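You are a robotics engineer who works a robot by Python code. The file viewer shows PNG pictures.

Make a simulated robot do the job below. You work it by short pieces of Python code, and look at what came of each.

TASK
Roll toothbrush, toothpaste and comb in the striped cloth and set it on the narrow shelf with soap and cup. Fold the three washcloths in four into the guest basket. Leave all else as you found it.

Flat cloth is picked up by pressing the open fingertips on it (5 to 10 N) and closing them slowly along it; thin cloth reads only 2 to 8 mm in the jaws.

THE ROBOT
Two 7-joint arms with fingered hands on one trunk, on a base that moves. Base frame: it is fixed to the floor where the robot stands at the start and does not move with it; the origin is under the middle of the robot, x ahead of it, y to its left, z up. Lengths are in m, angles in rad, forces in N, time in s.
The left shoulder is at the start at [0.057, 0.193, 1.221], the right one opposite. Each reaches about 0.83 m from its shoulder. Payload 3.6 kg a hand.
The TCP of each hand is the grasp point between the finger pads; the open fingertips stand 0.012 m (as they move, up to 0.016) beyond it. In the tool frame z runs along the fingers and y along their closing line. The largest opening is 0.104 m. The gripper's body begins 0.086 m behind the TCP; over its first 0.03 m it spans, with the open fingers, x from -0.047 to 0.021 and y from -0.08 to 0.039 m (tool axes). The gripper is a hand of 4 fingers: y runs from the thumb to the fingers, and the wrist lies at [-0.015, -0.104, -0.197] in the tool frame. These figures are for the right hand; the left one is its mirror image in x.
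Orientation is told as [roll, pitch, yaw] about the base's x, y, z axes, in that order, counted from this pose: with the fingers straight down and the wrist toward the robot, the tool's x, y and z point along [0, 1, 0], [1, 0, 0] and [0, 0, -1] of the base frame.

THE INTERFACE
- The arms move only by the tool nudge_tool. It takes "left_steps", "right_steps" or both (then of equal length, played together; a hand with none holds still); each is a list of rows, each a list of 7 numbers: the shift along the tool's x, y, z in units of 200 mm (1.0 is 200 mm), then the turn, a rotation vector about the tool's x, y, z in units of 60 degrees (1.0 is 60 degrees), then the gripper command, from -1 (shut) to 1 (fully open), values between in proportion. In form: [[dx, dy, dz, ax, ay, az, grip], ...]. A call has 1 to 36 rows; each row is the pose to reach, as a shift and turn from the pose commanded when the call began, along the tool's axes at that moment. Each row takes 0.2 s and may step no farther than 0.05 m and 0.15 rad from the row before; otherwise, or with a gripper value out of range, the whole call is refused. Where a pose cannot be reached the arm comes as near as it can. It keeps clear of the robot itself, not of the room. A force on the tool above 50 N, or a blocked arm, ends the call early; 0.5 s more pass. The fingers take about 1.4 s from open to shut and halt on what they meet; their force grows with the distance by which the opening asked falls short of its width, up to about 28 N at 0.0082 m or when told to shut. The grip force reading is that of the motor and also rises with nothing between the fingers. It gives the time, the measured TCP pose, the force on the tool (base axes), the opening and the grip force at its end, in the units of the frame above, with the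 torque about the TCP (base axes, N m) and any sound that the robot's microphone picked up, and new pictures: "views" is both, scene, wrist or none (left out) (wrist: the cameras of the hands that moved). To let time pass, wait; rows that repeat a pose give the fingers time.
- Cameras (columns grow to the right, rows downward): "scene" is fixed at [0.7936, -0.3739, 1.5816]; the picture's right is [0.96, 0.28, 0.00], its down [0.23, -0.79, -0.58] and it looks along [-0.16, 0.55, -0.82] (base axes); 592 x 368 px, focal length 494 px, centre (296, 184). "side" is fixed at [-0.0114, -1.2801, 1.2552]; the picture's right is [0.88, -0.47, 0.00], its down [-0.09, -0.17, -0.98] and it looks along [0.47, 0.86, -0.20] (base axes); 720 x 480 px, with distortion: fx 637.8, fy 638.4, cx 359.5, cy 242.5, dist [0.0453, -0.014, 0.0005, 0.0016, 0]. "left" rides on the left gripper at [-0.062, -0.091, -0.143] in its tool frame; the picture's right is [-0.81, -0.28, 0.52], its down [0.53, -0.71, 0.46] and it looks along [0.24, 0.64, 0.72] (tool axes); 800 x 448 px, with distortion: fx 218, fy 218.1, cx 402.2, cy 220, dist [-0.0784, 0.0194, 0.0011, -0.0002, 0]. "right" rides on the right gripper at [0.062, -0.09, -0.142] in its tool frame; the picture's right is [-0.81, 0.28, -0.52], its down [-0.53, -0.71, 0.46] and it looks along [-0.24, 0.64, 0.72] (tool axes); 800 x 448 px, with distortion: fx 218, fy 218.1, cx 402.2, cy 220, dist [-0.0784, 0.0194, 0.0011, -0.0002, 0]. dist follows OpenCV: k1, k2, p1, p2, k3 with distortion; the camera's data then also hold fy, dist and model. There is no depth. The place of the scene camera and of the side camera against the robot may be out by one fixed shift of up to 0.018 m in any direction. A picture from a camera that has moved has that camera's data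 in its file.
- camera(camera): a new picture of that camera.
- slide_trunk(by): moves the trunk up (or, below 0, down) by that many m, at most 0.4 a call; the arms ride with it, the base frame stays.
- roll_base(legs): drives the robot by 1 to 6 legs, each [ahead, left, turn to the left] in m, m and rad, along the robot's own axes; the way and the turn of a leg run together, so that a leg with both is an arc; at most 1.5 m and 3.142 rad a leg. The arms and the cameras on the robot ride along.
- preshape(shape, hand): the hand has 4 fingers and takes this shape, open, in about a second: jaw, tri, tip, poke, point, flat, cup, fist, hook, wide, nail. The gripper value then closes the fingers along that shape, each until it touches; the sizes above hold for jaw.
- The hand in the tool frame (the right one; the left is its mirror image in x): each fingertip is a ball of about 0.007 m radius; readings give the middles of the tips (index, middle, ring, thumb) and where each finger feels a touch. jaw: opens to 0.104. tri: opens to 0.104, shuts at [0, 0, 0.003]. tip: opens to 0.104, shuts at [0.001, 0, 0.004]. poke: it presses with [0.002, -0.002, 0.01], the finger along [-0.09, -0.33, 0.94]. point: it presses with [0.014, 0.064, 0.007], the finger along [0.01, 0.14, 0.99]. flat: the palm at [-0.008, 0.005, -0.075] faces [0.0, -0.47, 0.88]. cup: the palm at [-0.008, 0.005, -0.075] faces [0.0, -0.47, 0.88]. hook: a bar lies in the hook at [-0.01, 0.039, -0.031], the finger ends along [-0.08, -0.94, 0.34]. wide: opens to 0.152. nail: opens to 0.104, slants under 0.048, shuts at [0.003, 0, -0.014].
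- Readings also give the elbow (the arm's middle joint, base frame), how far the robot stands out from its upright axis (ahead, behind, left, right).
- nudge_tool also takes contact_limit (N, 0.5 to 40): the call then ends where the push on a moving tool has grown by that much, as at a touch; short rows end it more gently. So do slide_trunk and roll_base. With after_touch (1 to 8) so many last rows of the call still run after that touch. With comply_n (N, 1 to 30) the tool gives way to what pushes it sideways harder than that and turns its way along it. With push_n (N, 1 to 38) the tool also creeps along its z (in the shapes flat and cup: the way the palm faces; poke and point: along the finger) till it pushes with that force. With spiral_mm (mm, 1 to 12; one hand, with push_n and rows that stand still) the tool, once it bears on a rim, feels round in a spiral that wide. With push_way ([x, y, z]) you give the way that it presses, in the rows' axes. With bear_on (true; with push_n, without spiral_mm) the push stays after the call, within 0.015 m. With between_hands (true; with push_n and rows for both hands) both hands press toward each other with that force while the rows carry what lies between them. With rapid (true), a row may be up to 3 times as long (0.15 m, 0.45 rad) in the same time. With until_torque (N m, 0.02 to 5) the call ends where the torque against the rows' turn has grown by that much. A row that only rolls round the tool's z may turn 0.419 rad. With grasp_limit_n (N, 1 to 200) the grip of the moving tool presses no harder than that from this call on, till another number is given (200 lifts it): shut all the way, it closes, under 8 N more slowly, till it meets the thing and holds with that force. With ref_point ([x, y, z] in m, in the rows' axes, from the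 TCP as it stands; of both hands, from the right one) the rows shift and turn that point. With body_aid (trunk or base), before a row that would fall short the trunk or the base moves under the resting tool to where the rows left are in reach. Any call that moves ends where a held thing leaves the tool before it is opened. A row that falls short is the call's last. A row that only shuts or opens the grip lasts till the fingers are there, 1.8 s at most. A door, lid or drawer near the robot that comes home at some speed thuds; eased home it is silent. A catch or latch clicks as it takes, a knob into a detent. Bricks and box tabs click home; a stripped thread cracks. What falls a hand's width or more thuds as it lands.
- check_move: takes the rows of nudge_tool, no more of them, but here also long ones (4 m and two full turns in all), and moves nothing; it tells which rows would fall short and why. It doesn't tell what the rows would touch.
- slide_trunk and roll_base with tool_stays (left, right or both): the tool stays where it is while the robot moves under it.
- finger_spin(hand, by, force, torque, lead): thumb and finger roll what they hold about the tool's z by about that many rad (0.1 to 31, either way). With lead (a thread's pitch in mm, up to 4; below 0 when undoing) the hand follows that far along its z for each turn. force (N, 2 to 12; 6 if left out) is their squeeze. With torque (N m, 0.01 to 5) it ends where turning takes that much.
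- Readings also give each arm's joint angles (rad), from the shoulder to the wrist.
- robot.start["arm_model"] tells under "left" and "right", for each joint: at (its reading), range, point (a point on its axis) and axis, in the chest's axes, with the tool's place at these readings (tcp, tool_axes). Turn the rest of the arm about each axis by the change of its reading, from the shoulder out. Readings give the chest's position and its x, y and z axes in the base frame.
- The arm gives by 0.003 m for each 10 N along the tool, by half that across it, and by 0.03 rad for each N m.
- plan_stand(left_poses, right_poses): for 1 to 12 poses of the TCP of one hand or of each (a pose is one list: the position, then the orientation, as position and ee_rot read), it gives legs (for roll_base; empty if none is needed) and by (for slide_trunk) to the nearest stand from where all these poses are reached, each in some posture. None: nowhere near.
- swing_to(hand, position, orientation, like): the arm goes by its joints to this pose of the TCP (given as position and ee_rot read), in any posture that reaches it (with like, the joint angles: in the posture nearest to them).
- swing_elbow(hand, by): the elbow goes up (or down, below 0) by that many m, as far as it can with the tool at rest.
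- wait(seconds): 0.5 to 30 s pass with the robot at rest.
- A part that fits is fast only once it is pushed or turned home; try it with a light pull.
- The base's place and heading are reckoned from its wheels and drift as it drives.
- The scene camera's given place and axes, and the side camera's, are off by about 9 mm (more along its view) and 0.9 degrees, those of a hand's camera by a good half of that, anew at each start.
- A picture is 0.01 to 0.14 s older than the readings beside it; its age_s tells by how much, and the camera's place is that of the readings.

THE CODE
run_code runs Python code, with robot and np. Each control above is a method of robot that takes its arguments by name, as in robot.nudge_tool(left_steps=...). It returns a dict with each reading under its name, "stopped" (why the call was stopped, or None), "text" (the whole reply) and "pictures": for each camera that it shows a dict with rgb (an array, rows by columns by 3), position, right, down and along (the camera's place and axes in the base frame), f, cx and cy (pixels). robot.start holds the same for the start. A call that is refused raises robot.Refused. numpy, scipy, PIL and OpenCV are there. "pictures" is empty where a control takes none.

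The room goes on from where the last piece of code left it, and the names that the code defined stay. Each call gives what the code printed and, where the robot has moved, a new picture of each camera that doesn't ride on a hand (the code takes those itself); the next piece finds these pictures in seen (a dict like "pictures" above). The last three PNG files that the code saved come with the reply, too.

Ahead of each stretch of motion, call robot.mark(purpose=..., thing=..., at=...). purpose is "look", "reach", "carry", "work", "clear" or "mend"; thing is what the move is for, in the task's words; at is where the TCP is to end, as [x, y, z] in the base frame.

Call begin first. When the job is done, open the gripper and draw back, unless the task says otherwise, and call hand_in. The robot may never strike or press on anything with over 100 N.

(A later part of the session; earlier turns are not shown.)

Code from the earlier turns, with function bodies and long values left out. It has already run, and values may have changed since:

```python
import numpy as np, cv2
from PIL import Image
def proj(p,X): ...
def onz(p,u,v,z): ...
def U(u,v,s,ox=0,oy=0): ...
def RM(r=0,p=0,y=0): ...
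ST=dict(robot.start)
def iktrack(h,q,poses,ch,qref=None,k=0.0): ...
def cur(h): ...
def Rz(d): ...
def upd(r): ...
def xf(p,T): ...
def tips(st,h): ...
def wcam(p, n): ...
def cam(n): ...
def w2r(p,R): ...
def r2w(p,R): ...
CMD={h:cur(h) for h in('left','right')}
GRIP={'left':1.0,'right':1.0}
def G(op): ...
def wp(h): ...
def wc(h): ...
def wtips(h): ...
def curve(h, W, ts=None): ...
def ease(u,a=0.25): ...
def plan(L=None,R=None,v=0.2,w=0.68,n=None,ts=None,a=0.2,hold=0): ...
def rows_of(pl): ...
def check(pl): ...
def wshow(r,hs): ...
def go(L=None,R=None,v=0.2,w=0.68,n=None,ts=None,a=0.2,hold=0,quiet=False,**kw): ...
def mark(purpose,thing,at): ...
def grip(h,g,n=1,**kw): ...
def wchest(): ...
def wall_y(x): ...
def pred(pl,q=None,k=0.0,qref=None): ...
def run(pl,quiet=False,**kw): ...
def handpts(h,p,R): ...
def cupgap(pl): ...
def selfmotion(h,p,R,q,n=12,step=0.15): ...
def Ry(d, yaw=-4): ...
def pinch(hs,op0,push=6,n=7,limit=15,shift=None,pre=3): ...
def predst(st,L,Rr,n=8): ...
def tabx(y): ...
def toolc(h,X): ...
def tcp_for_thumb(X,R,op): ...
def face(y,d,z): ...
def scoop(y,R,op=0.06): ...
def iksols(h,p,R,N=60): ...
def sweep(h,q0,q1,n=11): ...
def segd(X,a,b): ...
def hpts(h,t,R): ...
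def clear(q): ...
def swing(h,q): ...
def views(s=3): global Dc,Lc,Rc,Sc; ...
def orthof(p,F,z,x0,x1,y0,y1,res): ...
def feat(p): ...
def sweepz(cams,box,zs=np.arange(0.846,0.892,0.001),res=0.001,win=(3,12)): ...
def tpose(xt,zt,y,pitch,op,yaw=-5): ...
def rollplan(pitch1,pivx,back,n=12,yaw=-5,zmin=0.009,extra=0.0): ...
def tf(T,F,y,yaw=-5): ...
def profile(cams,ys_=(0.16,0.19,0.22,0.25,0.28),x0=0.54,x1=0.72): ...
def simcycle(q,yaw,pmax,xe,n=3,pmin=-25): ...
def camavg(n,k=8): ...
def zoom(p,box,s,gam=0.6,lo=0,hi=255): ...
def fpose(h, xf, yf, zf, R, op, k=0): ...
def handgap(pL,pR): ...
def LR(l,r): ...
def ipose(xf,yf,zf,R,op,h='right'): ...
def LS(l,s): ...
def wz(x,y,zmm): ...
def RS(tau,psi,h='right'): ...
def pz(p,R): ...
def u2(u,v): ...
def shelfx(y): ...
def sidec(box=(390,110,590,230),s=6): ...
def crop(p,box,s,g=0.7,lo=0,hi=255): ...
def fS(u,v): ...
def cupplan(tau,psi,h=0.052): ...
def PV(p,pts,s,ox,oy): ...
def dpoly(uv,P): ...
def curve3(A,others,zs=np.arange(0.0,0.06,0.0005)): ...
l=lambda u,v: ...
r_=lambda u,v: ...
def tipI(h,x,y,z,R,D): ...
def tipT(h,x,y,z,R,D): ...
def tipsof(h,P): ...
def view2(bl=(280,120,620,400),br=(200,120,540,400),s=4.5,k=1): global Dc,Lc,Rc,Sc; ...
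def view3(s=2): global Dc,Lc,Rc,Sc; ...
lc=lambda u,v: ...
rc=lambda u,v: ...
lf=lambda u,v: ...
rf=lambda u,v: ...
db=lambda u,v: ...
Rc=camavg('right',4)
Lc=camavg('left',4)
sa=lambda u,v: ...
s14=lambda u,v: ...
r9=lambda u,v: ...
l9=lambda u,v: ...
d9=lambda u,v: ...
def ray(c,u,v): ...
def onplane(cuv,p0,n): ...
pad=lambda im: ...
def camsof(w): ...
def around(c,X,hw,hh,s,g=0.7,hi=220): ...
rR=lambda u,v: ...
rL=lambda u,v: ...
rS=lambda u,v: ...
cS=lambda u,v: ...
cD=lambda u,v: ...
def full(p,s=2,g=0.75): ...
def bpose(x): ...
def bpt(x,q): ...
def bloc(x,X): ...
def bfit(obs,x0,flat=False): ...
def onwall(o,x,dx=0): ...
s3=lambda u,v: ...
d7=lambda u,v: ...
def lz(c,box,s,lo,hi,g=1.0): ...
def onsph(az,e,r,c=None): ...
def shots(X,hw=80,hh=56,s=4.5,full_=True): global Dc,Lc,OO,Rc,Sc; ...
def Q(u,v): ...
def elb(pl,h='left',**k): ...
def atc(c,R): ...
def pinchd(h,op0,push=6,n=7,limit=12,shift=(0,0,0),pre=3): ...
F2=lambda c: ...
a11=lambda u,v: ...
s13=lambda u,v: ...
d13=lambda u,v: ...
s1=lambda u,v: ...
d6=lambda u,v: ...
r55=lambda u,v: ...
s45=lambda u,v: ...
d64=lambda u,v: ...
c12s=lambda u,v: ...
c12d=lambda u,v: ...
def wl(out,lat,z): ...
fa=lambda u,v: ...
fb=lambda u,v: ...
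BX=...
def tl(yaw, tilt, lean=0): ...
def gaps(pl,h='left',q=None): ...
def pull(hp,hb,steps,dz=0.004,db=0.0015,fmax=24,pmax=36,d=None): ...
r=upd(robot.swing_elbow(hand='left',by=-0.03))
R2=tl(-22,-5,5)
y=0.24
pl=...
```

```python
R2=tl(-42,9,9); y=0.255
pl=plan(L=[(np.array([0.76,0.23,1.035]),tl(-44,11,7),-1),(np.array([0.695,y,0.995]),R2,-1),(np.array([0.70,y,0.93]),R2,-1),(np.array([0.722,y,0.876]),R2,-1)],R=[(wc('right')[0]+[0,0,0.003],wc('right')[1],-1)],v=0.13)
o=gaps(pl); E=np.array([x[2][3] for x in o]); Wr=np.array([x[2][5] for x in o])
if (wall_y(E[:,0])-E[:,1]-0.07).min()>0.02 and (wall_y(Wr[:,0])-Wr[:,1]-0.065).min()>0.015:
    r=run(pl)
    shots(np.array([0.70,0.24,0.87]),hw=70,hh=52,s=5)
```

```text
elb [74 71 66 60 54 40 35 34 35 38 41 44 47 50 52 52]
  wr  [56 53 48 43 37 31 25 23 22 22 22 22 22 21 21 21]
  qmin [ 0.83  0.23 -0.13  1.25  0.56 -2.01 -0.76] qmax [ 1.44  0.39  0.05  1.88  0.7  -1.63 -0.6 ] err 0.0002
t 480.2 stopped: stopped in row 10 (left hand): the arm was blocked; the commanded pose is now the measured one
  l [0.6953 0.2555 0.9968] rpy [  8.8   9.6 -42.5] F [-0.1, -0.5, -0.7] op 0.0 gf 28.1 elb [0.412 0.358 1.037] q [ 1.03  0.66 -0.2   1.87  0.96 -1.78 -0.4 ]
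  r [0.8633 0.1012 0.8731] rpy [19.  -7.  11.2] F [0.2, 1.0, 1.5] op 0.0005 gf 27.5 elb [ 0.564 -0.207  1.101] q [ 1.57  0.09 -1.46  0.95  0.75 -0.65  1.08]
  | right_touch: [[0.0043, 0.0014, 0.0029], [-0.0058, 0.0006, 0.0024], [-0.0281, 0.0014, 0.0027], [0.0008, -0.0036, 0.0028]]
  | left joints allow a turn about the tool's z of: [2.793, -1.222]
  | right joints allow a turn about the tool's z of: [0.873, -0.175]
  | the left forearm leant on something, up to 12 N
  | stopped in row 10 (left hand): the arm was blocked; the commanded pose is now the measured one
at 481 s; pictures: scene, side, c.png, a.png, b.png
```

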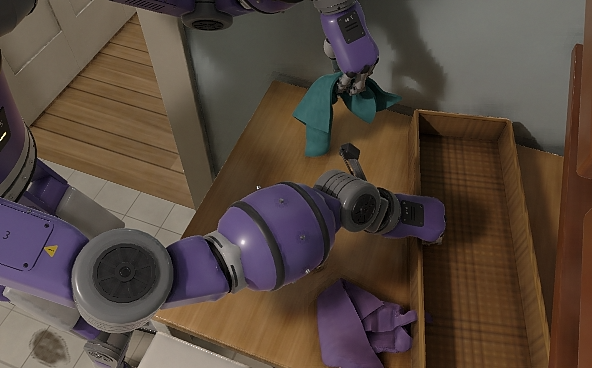

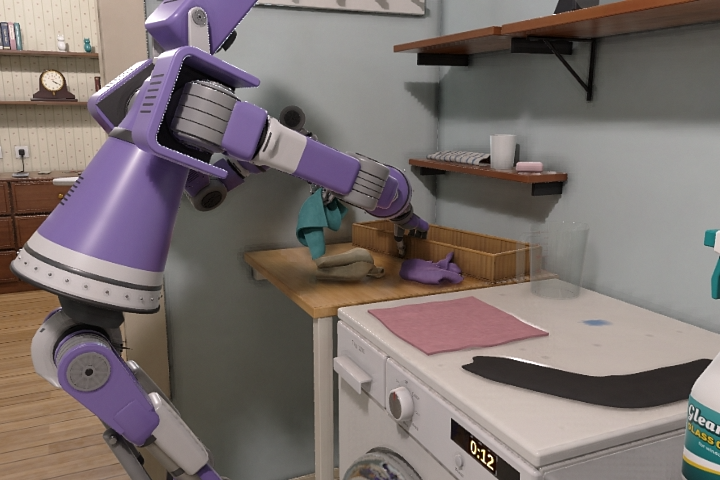

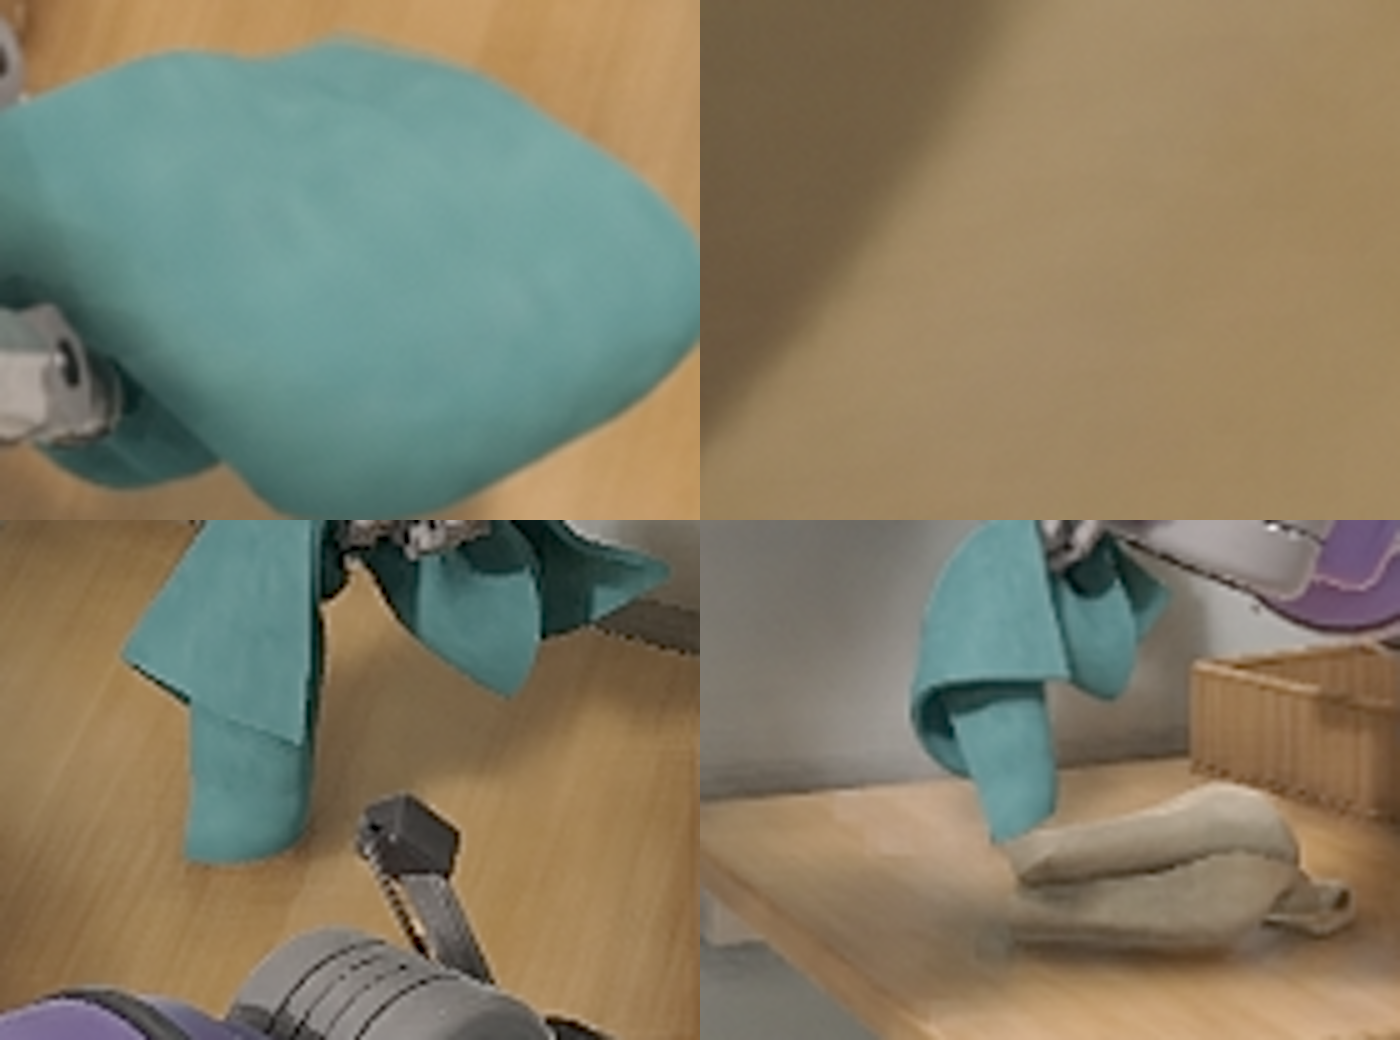

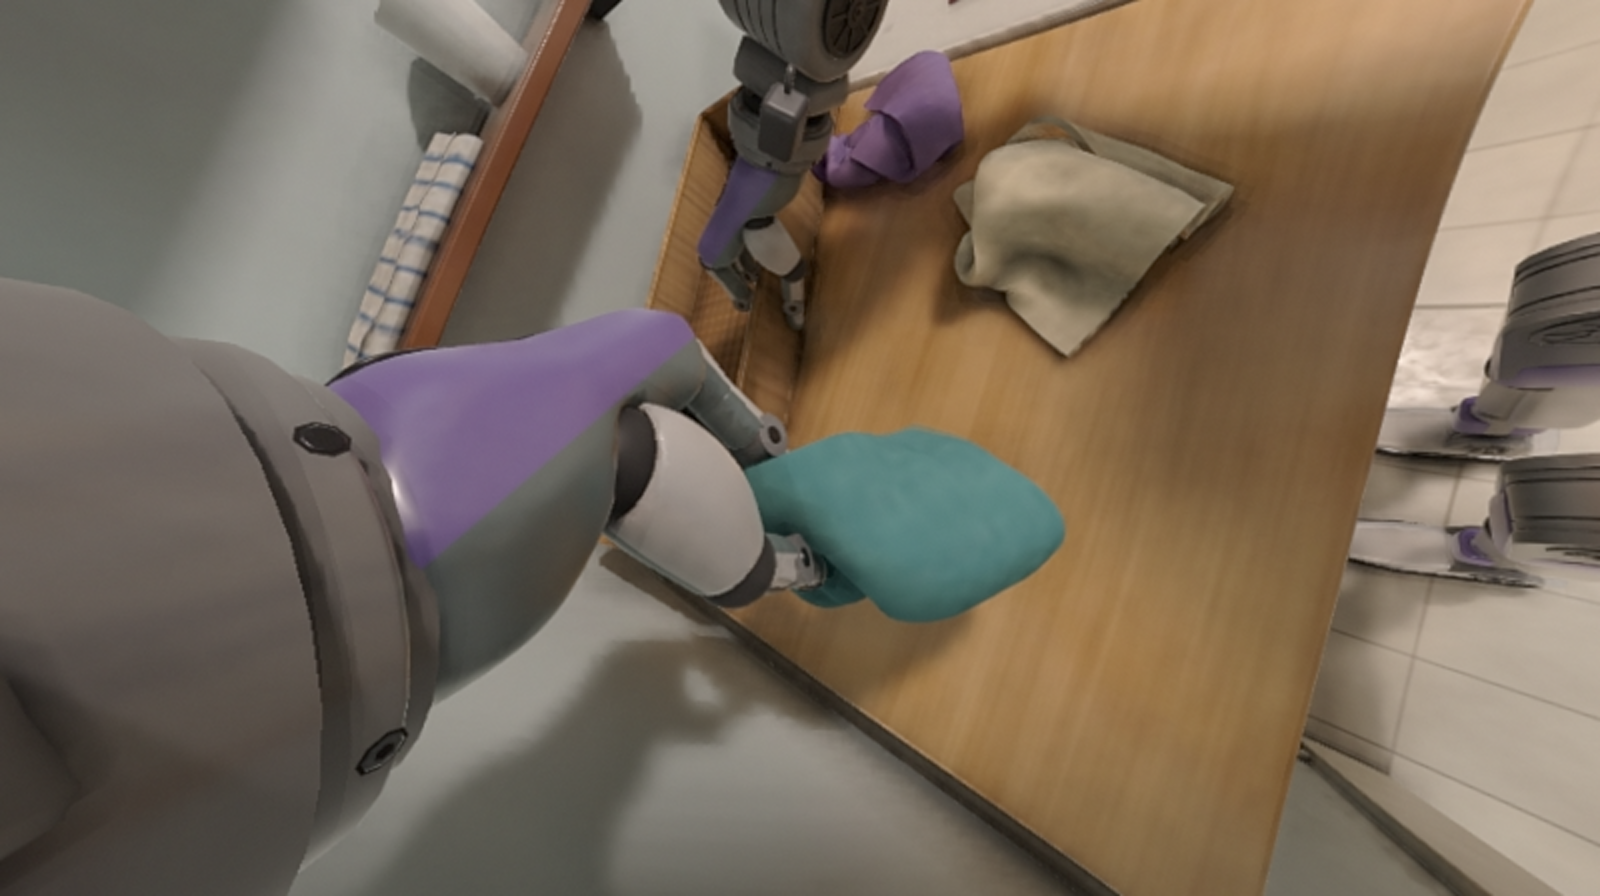

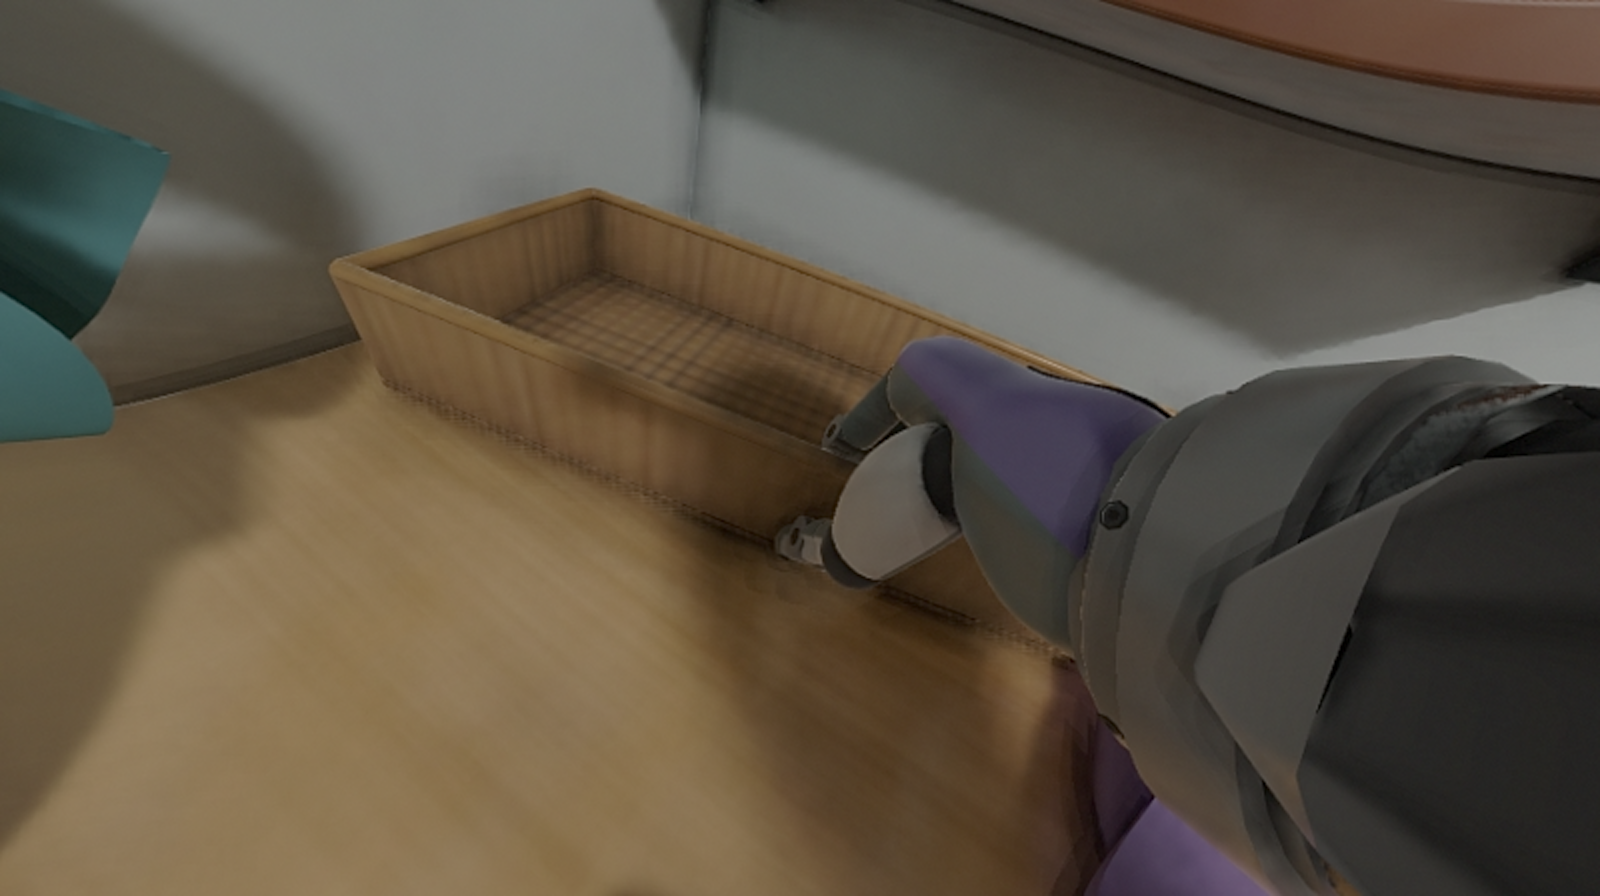

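```python
CMD['left']=cur('left'); p,R=wc('left')
for R2,y in[(tl(-25,-6,8),0.235),(tl(-20,-10,10),0.24),(tl(-30,-5,12),0.235)]:
    pl=plan(L=[(np.array([0.705,0.238,0.975]),tl(-34,3,9),-1),(np.array([0.715,y,0.925]),R2,-1),(np.array([0.735,y,0.876]),R2,-1)],v=0.1)
    o=gaps(pl); print(min(round(float(handgap(a,wp('right'))),3) for a in pl['left']))
```

```text
elb [-31 -27 -22 -17  -9  -1   4   9  13  15]
  wr  [24 30 36 38 39 40 40 39 39 39]
  qmin [ 0.68  0.51 -0.19  1.82  0.64 -1.76 -0.39] qmax [ 1.02  0.66 -0.09  1.98  0.95 -1.23 -0.2 ] err 0.0001
0.068
  elb [-31 -27 -21 -17 -12  -2   6  11  16  20  21]
  wr  [24 30 36 38 41 46 49 48 48 48 47]
  qmin [ 0.61  0.5  -0.19  1.88  0.53 -1.76 -0.39] qmax [ 1.02  0.66 -0.06  2.04  0.95 -1.15 -0.13] err 0.0001
0.068
  elb [-31 -28 -23 -19 -15  -9  -4   1   5   9  10]
  wr  [24 28 34 38 40 43 43 43 43 42 42]
  qmin [ 0.68  0.53 -0.19  1.82  0.65 -1.77 -0.39] qmax [ 1.02  0.66 -0.12  1.99  0.95 -1.22 -0.26] err 0.0000
0.068
at 481 s; pictures: none, as the robot has not moved
```

```python
mark('mend','left forearm off the wall',list(p))
r=upd(robot.swing_elbow(hand='left',by=-0.025)); CMD['left']=cur('left'); wshow(r,['left'])
mark('carry','teal washcloth',[0.735,0.24,0.876])
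R2=tl(-24,-8,9); y=0.24
pl=plan(L=[(np.array([0.705,0.24,0.97]),tl(-34,1,9),-1),(np.array([0.715,y,0.925]),R2,-1),(np.array([0.735,y,0.876]),R2,-1)],v=0.1)
o=gaps(pl); E=np.array([x[2][3] for x in o]); g=wall_y(E[:,0])-E[:,1]-0.07
if g[0]>-0.012 and min(x[0][5] for x in o)>-1.9:
    r=run(pl)
    shots(np.array([0.70,0.24,0.87]),hw=70,hh=52,s=5)
```

```text
t 481.5 stopped: None
  l [0.6953 0.2555 0.9966] rpy [  8.8   9.5 -42.5] F [-0.7, 0.5, -0.4] op 0.0 gf 28.1 elb [0.42  0.325 1.016] q [ 1.01  0.53 -0.07  1.87  0.84 -1.89 -0.5 ]
  | right_touch: [[0.0048, 0.001, 0.0025], [-0.0061, 0.0012, 0.0028], [-0.0304, 0.0014, 0.0028], [0.0016, -0.0049, 0.0034]]
  elb [ 0  4 11 17 25 36 44 48 52 55 56]
  wr  [23 26 30 32 33 36 38 38 37 37 37]
  qmin [ 0.63  0.36 -0.06  1.84  0.55 -1.88 -0.49] qmax [ 0.99  0.53  0.06  2.01  0.83 -1.28 -0.35] err 0.0001
t 484.3 stopped: None
  l [0.7366 0.24   0.8783] rpy [  9.5  -8.1 -23.9] F [-0.8, -0.4, 2.9] op 0.0 gf 28.5 elb [0.341 0.29  0.953] q [ 0.64  0.42 -0.04  1.84  0.57 -1.24 -0.36]
  | right_touch: [[0.0051, 0.001, 0.003], [-0.0065, 0.0012, 0.0035], [-0.0301, 0.0012, 0.0032], [0.0015, -0.0048, 0.0033]]
  | left joints allow a turn about the tool's z of: [3.142, -2.094]
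at 484 s; pictures: scene, side, c.png, a.png, b.png
```

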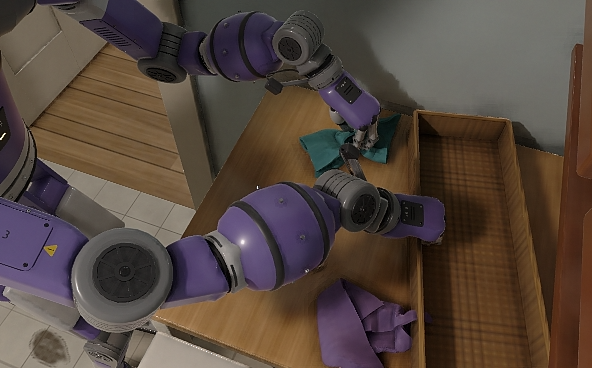

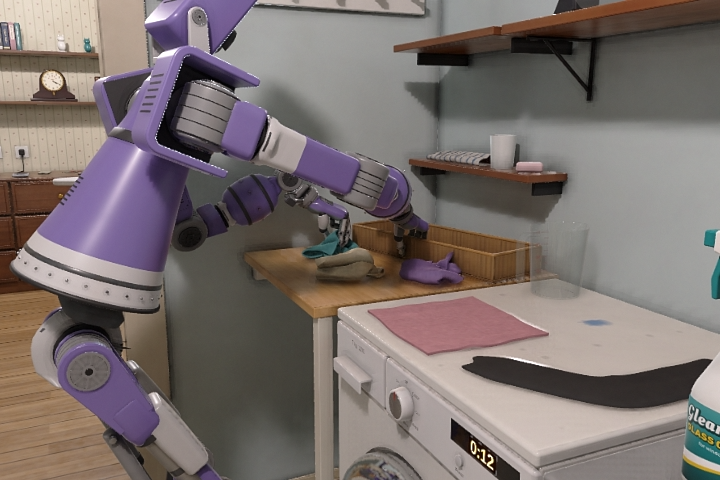

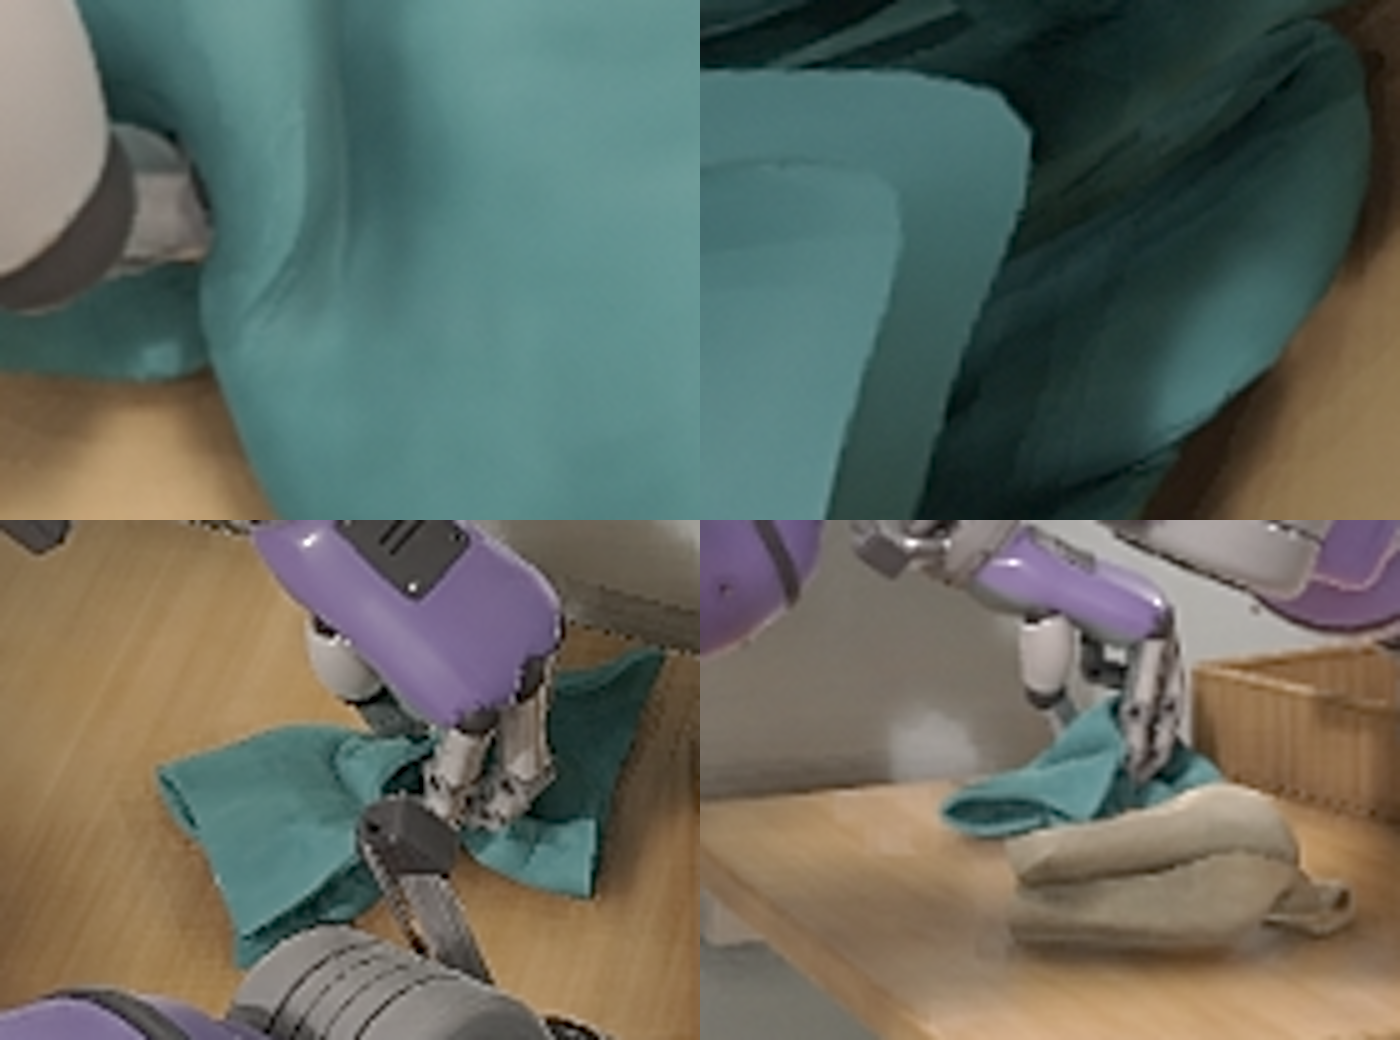

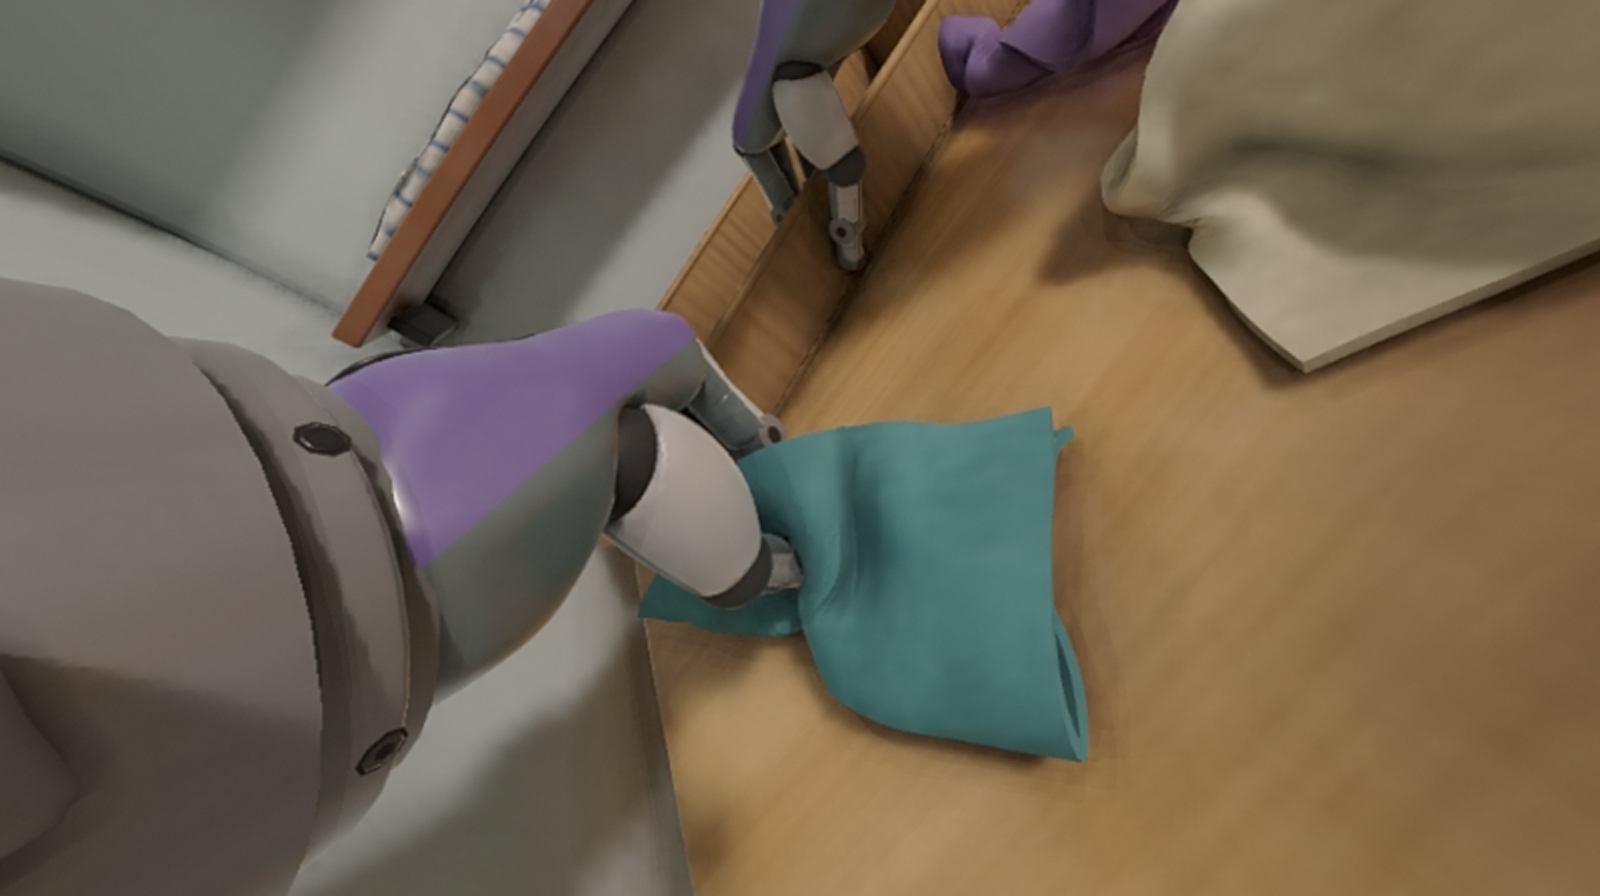

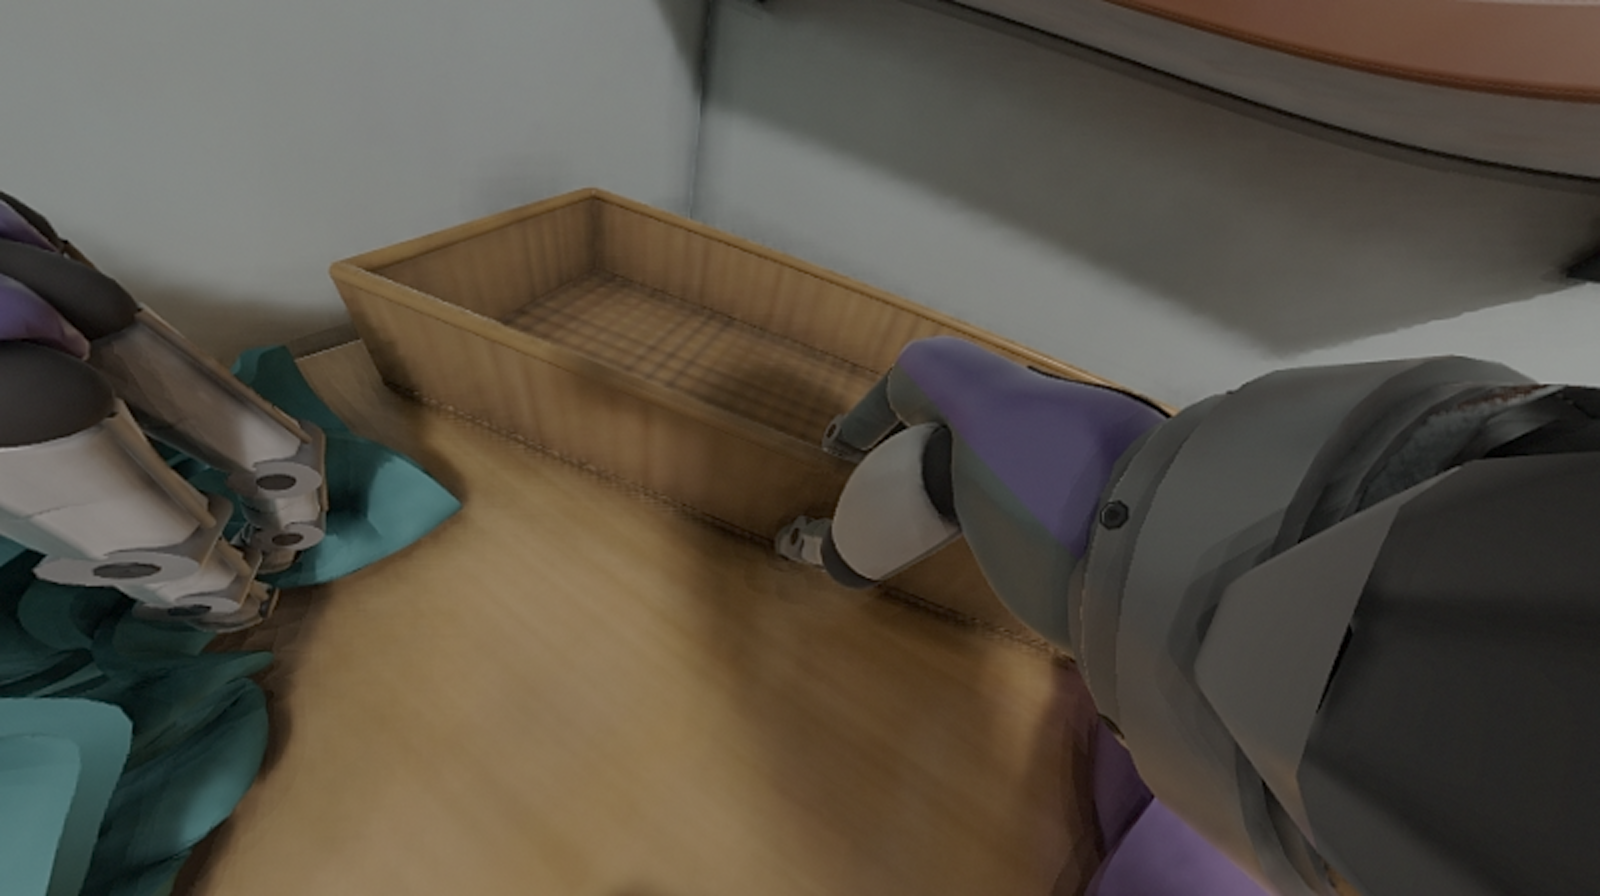

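```python
Sc=camavg('scene',6); Dc=camavg('side',6)
Image.fromarray(np.vstack([lz(Sc,(300,265,460,368),8,0,170,0.7),lz(Dc,(380,215,540,295),8,0,220,0.8)])).save('a.png')
fR=F2(Rc)
BX=bfit([(fR(331,266),'FLt',None),(fR(596,187),'BLt',None),(fR(385,388),'FLb',None),(fR(650,503),'FLb','FRb'),(fR(1000,640),'FLb','FRb'),((Sc,414.5,110),'FLt',None),((Sc,512,119.5),'BLt',None)],BX,flat=True)
```

```text
basket [0.8659 0.064  0.849  9.0105 0.     0.    ] res [ 0.4  0.   0.3  0.2 -1.1 -1.9  0.7  1.5  2.2  1.2 -1.7 -0.5  1.7  1.7
  0.8 -4.5 -4.5]
at 484 s; pictures: a.png
```

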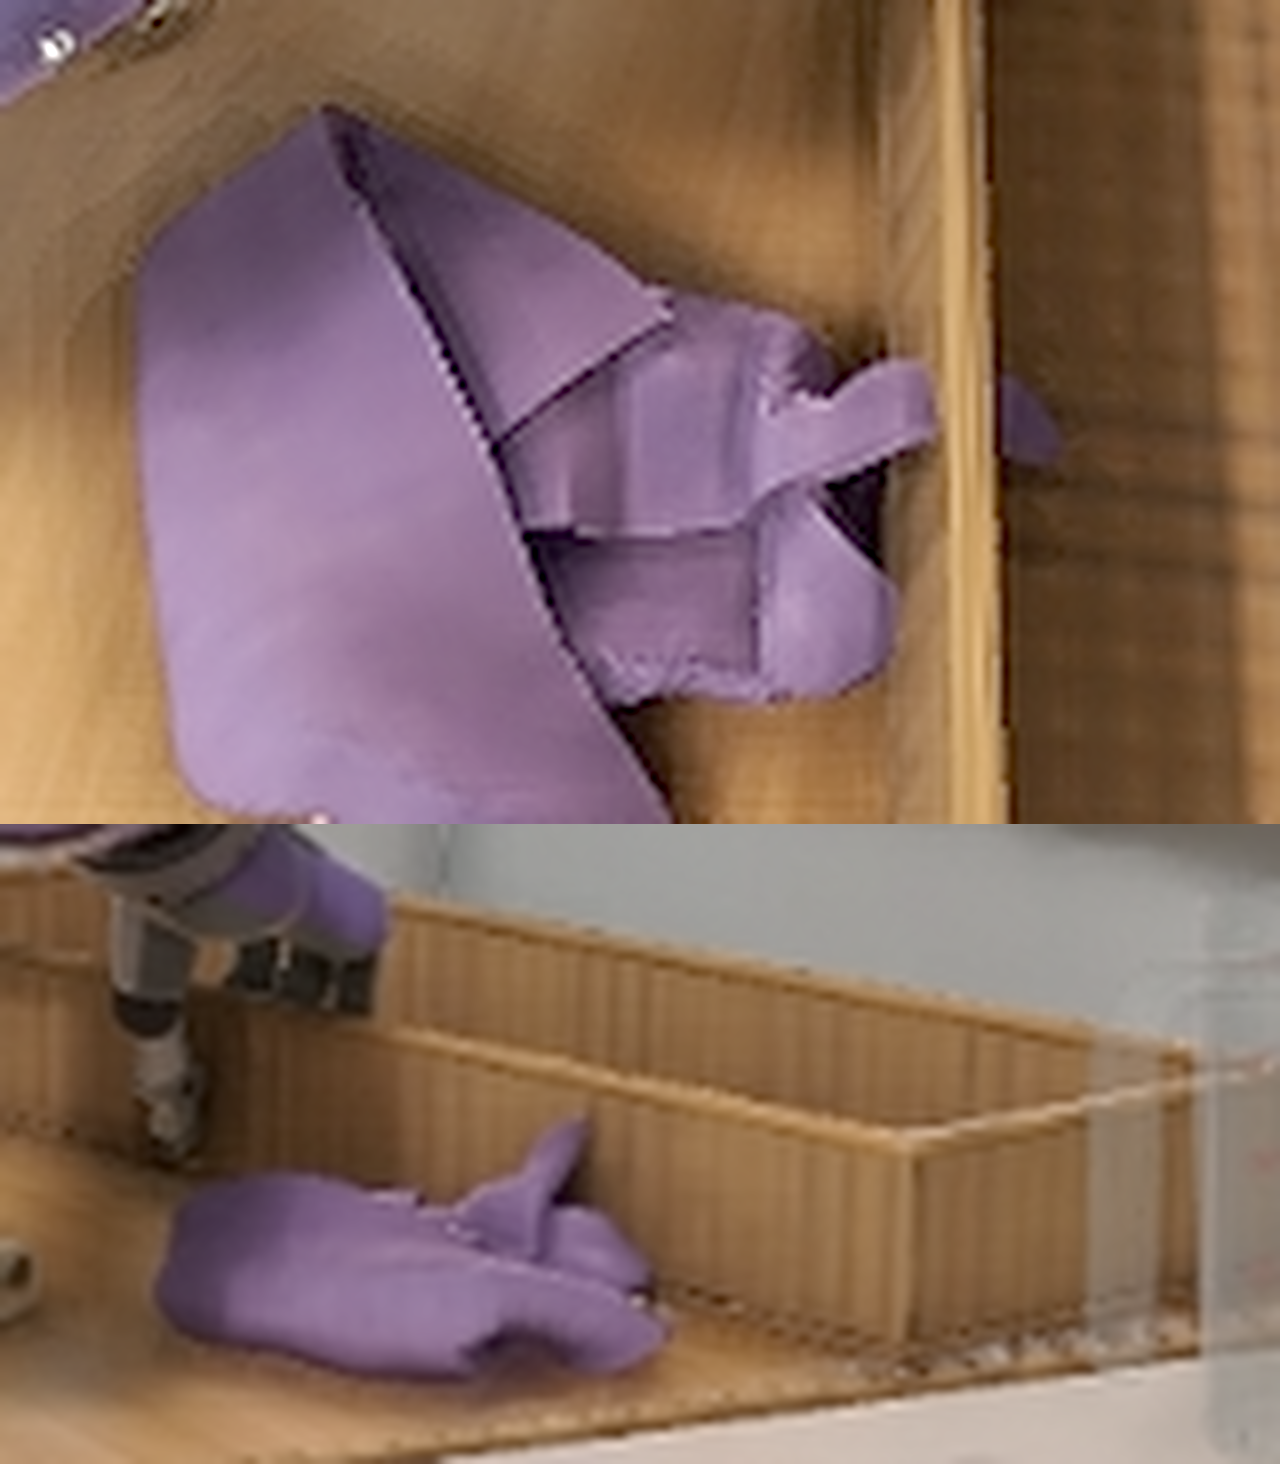

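```python
fa=lambda u,v:(Sc,)+U(u,v,8,300,265); fb=lambda u,v:(Dc,)+U(u,v-824,8,380,215)
BX=bfit([(fR(331,266),'FLt',None),(fR(596,187),'BLt',None),(fR(385,388),'FLb',None),(fR(650,503),'FLb','FRb'),(fR(1000,640),'FLb','FRb'),((Sc,414.5,110),'FLt',None),(fb(905,1135),'FRt',None),(fb(900,1362),'FRb',None),(fb(1200,1050),'BRt',None),(fa(880,100),'FLb','FRb'),(fa(890,780),'FLb','FRb'),(fa(940,100),'FLt','FRt'),(fa(955,780),'FLt','FRt')],BX)
for k in('FLt','BLt','FRt','BRt','FLb','FRb'): print(k,bpt(BX,k).round(3))
th=np.radians(BX[3]); nW=np.array([np.cos(th),np.sin(th),0]); lW=np.array([-np.sin(th),np.cos(th),0])
for nm,(u,v),z in[('tail R end',(880,670),0.86),('tail R',(700,700),0.856),('tail L',(770,315),0.866),('tail L2',(660,290),0.866),('corner L',(672,315),0.876),('flap R',(665,810),0.87),('flap hem mid',(520,520),0.885),('body L',(325,105),0.865),('near L',(140,260),0.862),('near R',(190,790),0.862)]:
    X=onz(*fa(u,v),z); print(nm,X.round(3),bloc(BX,X).round(3))
def tr(yaw,tilt,lean=0): return Rz(yaw)@RM(-lean,tilt,0)
cP=wl(0.040,-0.155,0.8675)
for yaw,tilt,lean in[(72,6,12),(66,6,16),(78,6,16)]:
    Rg=tr(yaw,tilt,lean); pg=atc(cP,Rg)
    pl=plan(R=[(wc('right')[0]+[0,0,0.07],wc('right')[1],1),(pg+[0,0,0.075],Rg,1),(pg,Rg,1),(pg+0.02*nW+[0,0,0.16],Rg,1)],v=0.2); print(yaw,tilt,lean); pred(pl); print(np.min([x[0] for x in gaps(pl,'right')],0)[:0])
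    print('    gaps',[round(float(min(handgap((wl(-0.004,lat,0.874),Rz(BX[3])@RM(-ro,-7,0)),(pg+[0,0,dz],Rg)) for dz in(0,0.05,0.1,0.15))),3) for lat,ro in[(0.0,0),(0.0,15),(-0.02,20),(-0.04,20)]])
```

```text
basket [ 0.8655  0.0618  0.8531  9.349  -0.1982 -0.6219] res [ 0.  -0.6 -1.1 -0.8 -0.6 -3.   1.1  0.6  1.3  1.5  0.6 -0.2  0.1  0.1
  0.5 -0.5 -0.3 -0.8  0.4 -1.   4.3  2.3 23.1 -0.6 -1.6  0.5 -0.1]
FLt [0.823 0.316 0.913]
BLt [0.988 0.343 0.914]
FRt [ 0.907 -0.191  0.919]
BRt [ 1.072 -0.164  0.919]
FLb [0.824 0.315 0.85 ]
FRb [ 0.907 -0.192  0.856]
tail R end [ 0.891 -0.102  0.86 ] [-0.001 -0.166  0.005]
tail R [ 0.862 -0.116  0.856] [-0.033 -0.174  0.001]
tail L [ 0.86  -0.044  0.866] [-0.022 -0.104  0.012]
tail L2 [ 0.839 -0.045  0.866] [-0.043 -0.102  0.012]
corner L [ 0.842 -0.054  0.876] [-0.042 -0.111  0.022]
flap R [ 0.858 -0.141  0.87 ] [-0.04  -0.199  0.015]
flap hem mid [ 0.822 -0.103  0.885] [-0.069 -0.156  0.03 ]
body L [ 0.77  -0.026  0.865] [-0.109 -0.072  0.012]
near L [ 0.743 -0.066  0.862] [-0.141 -0.107  0.008]
near R [ 0.778 -0.159  0.862] [-0.123 -0.204  0.007]
72 6 12
right end q [ 1.93  0.45 -1.43  1.05  1.65 -1.11 -0.71] err 0.0002 elbow end [ 0.575 -0.318  1.213] min wall gap elbow 0.523 wrist 0.305 min elbow z 1.102
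  elb [523 524 526 529 532 535 537 539 540 546 555 567 580 593 605 616 626 634
 640 645 648 649 648 645 640 636 635 635 636 636 637 637 637 636 635 633
 632 631 630]
  wr  [305 305 305 306 305 305 305 305 307 313 325 340 358 377 395 413 429 443
 455 464 469 471 471 471 471 471 471 470 470 470 469 469 468 467 467 467
 466 466 466]
  qmin [ 1.57  0.09 -1.49  0.95  0.75 -1.11 -0.76] qmax [ 1.93  0.51 -1.43  1.18  1.65 -0.66  1.09] err 0.0002
[]
    gaps [0.033, 0.067, 0.061, 0.044]
66 6 16
right end q [ 1.96  0.49 -1.5   1.19  1.53 -1.03 -0.5 ] err 0.0001 elbow end [ 0.571 -0.33   1.219] min wall gap elbow 0.523 wrist 0.305 min elbow z 1.102
  elb [523 524 526 529 532 535 537 539 540 547 557 570 584 598 612 624 635 644
 652 657 659 658 655 651 647 646 646 646 647 648 648 649 648 647 646 645
 644 643]
  wr  [305 305 305 306 305 305 305 305 307 315 327 342 359 378 396 413 428 441
 451 458 461 461 461 461 461 461 461 460 460 459 459 458 458 457 457 456
 456 456]
  qmin [ 1.57  0.09 -1.59  0.95  0.75 -1.03 -0.5 ] qmax [ 1.96  0.54 -1.43  1.29  1.53 -0.66  1.09] err 0.0001
[]
    gaps [0.027, 0.062, 0.056, 0.039]
78 6 16
right end q [ 1.93  0.47 -1.44  1.1   1.66 -1.08 -0.82] err 0.0002 elbow end [ 0.572 -0.326  1.213] min wall gap elbow 0.523 wrist 0.305 min elbow z 1.102
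  elb [523 524 526 528 531 534 537 538 539 543 550 561 573 585 598 609 620 629
 638 644 650 654 656 656 654 650 645 642 642 642 643 644 644 645 645 644
 643 641 640 639 639]
  wr  [305 305 305 306 306 305 305 306 306 310 319 332 347 364 381 398 415 430
 443 455 464 470 473 473 473 473 473 473 473 473 473 472 472 471 471 470
 470 469 469 469 469]
  qmin [ 1.57  0.09 -1.51  0.95  0.75 -1.08 -0.88] qmax [ 1.93  0.53 -1.43  1.21  1.66 -0.65  1.09] err 0.0002
[]
    gaps [0.027, 0.062, 0.056, 0.039]
at 484 s; pictures: none, as the robot has not moved
```

```python
Rgp=tr(88,8,18); cP=wl(0.037,-0.140,0.8665); pgp=atc(cP,Rgp)
Rbl=Rz(BX[3])@RM(-16,-8,0); pbl=wl(-0.003,-0.005,0.872)
pL,RL=wc('left'); pR,RR=wc('right')
pl0={'left':[(pL,RL,G(0.02)),(pL+[0,0,0.002],RL,G(0.04)),(pL+[0,0,0.008],RL,G(0.06))],'right':[(pR,RR,G(0.016)),(pR+[0,0,0.003],RR,G(0.032)),(pR+[0,0,0.012],RR,G(0.04))]}
sv=dict(CMD); svg=dict(GRIP)
def setc(h,pose): CMD[h]=w2r(pose[0],pose[1]); GRIP[h]=pose[2]
setc('left',pl0['left'][-1]); setc('right',pl0['right'][-1]); print(wc('left')[0],pl0['left'][-1][0])
pl1=plan(L=[(pL+[0,0,0.05],RL,G(0.075)),(np.array([0.77,0.21,0.965]),tl(-12,-8,0),G(0.08)),(pbl+[0,0,0.09],Rbl,G(0.08))],
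         R=[(pR+[-0.003,-0.015,0.07],RR,G(0.045)),(np.array([0.86,0.0,0.965]),tr(45,0,8),G(0.08)),(pgp+[0,0,0.08],Rgp,1)],ts=[0.25,0.55,1.0],v=0.2) if False else None
CMD.update(sv); GRIP.update(svg)
```

```text
[0.735 0.24  0.884] [0.735 0.24  0.884]
at 484 s; pictures: none, as the robot has not moved
```

```python
def chain(pl0,**kw):
    sv=dict(CMD); svg=dict(GRIP)
    for h in pl0: setc(h,pl0[h][-1])
    try: pl1=plan(**kw)
    finally: CMD.update(sv); GRIP.update(svg)
    out={}
    n0=len(next(iter(pl0.values())))
    for h in set(pl0)|set(pl1):
        a=pl0.get(h,[wc(h)+(GRIP[h],)]*n0); b=pl1.get(h,[a[-1]]*len(next(iter(pl1.values())))); out[h]=list(a)+list(b)
    return out
def safe(pl,gmin=0.015,verbose=True):
    ok=True; n=len(next(iter(pl.values())))
    Lp=pl.get('left',[wp('left')]*n); Rp=pl.get('right',[wp('right')]*n)
    hg=np.array([handgap(a,b) for a,b in zip(Lp,Rp)])
    if verbose: print('rows',n,'handgap mm',(hg*1000).round().astype(int))
    ok&=hg.min()>gmin
    for h in pl:
        out=iktrack(h,ST[h+'_joint angles'],[(p,R) for p,R,g in pl[h]],wchest(),None,0.0)
        q=np.array([x[0] for x in out]); E=np.array([x[2][3] for x in out]); Wr=np.array([x[2][5] for x in out]); err=max(x[1] for x in out)
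        ge=(wall_y(E[:,0])-E[:,1]-0.07).min(); gw=(wall_y(Wr[:,0])-Wr[:,1]-0.065).min()
        if verbose: print(' ',h,'err %.4f'%err,'q4 %.2f..%.2f q6 %.2f..%.2f'%(q[:,3].min(),q[:,3].max(),q[:,5].min(),q[:,5].max()),'elbow end',E[-1].round(3),'zmin %.3f'%E[:,2].min(),('wall gap elbow %.3f wrist %.3f'%(ge,gw)) if h=='left' else '')
        ok&=err<0.003
        if h=='left': ok&=(ge>0.01 and gw>0.012 and (np.abs(q[:,5]).max()<1.85 or ge>0.09))
    if verbose: print('  safe:',ok)
    return ok
pl=chain(pl0,L=[(pL+[0,0,0.05],RL,G(0.075)),(np.array([0.77,0.21,0.965]),tl(-12,-8,0),G(0.08)),(pbl+[0,0,0.09],Rbl,G(0.08))],
         R=[(pR+[-0.003,-0.015,0.075],RR,G(0.045)),(np.array([0.86,0.0,0.965]),tr(45,0,8),G(0.08)),(pgp+[0,0,0.08],Rgp,1)],ts=[0.27,0.58,1.0],v=0.2,w=0.72)
safe(pl); check(pl)
```

```text
rows 31 handgap mm [ 94  94  96  96  96  98 100 103 107 111 114 117 120 125 130 137 136 137
 141 143 140 133 125 117 107  98  87  74  64  58  56]
  left err 0.0002 q4 1.44..1.92 q6 -1.51..-1.24 elbow end [0.476 0.148 1.001] zmin 0.951 wall gap elbow 0.028 wrist 0.037
  right err 0.0002 q4 0.95..1.19 q6 -0.99..-0.65 elbow end [ 0.568 -0.327  1.171] zmin 1.101 
  safe: True
check 31 rows: every row is in reach
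at 484 s; pictures: scene, side
```

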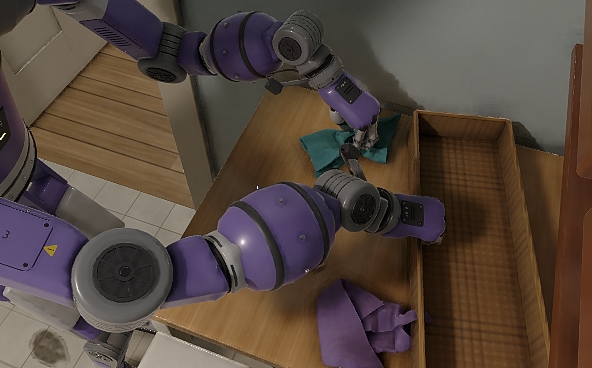

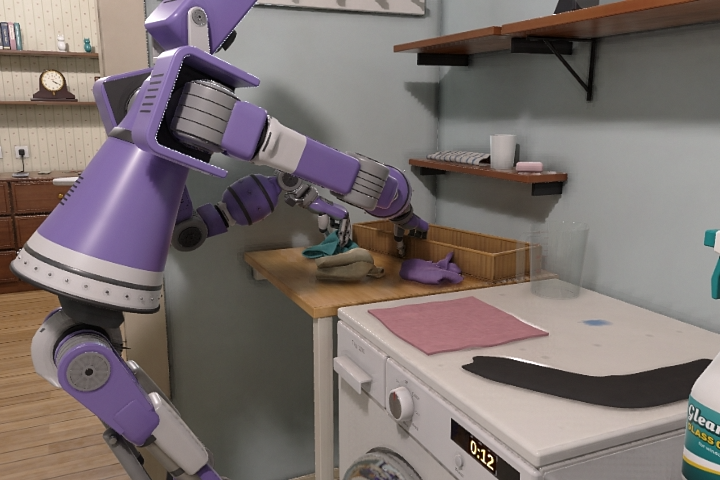

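```python
mark('mend','purple washcloth caught in the guest basket',list(pgp))
r=run(pl)
r=upd(robot.preshape(shape='tri',hand='right')); GRIP['right']=1.0
r=upd(robot.preshape(shape='jaw',hand='left')); GRIP['left']=1.0
shots(wl(0.04,-0.14,0.87),hw=70,hh=52,s=5)
pR,RR=wp('right'); T=(np.array(wtips('right'))-pR)@RR; Tn=pgp+T@Rgp.T; print(Tn.round(3)); print([bloc(BX,t).round(3) for t in Tn])
ims=[]
for c in(Lc,Rc):
    im=full(c,2,0.7).copy()
    for t in Tn[[0,1,3]]:
        u=proj(c,np.array([t]))[0]*2+.5; cv2.circle(im,(int(u[0]),int(u[1])),9,(255,0,0),2)
    ims.append(im)
Image.fromarray(ims[0]).save('a.png'); Image.fromarray(ims[1]).save('b.png')
```

```text
t 492.0 stopped: None
  l [0.8697 0.0585 0.9623] rpy [-15.8  -8.1   9.2] F [0.3, 0.3, -0.3] op 0.081 gf 0.2 elb [0.489 0.22  1.023] q [ 1.2   0.2  -0.55  1.44  0.3  -1.25  0.72]
  r [ 0.8519 -0.0803  0.9495] rpy [-17.6   7.6  88.2] F [-0.2, -0.7, 0.0] op 0.104 gf 0.1 elb [ 0.568 -0.324  1.168] q [ 1.78  0.47 -1.44  1.14  1.63 -1.   -1.02]
  | left joints allow a turn about the tool's z of: [1.571, -1.571]
  | right joints allow a turn about the tool's z of: [2.094, -0.698]
[[ 0.846 -0.026  0.856]
 [ 0.863 -0.025  0.86 ]
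 [ 0.858 -0.08   0.931]
 [ 0.849 -0.141  0.876]]
[array([-0.033, -0.084,  0.002]), array([-0.016, -0.085,  0.006]), array([-0.03 , -0.14 ,  0.076]), array([-0.05 , -0.198,  0.021])]
at 495 s; pictures: scene, side, c.png, a.png, b.png
```

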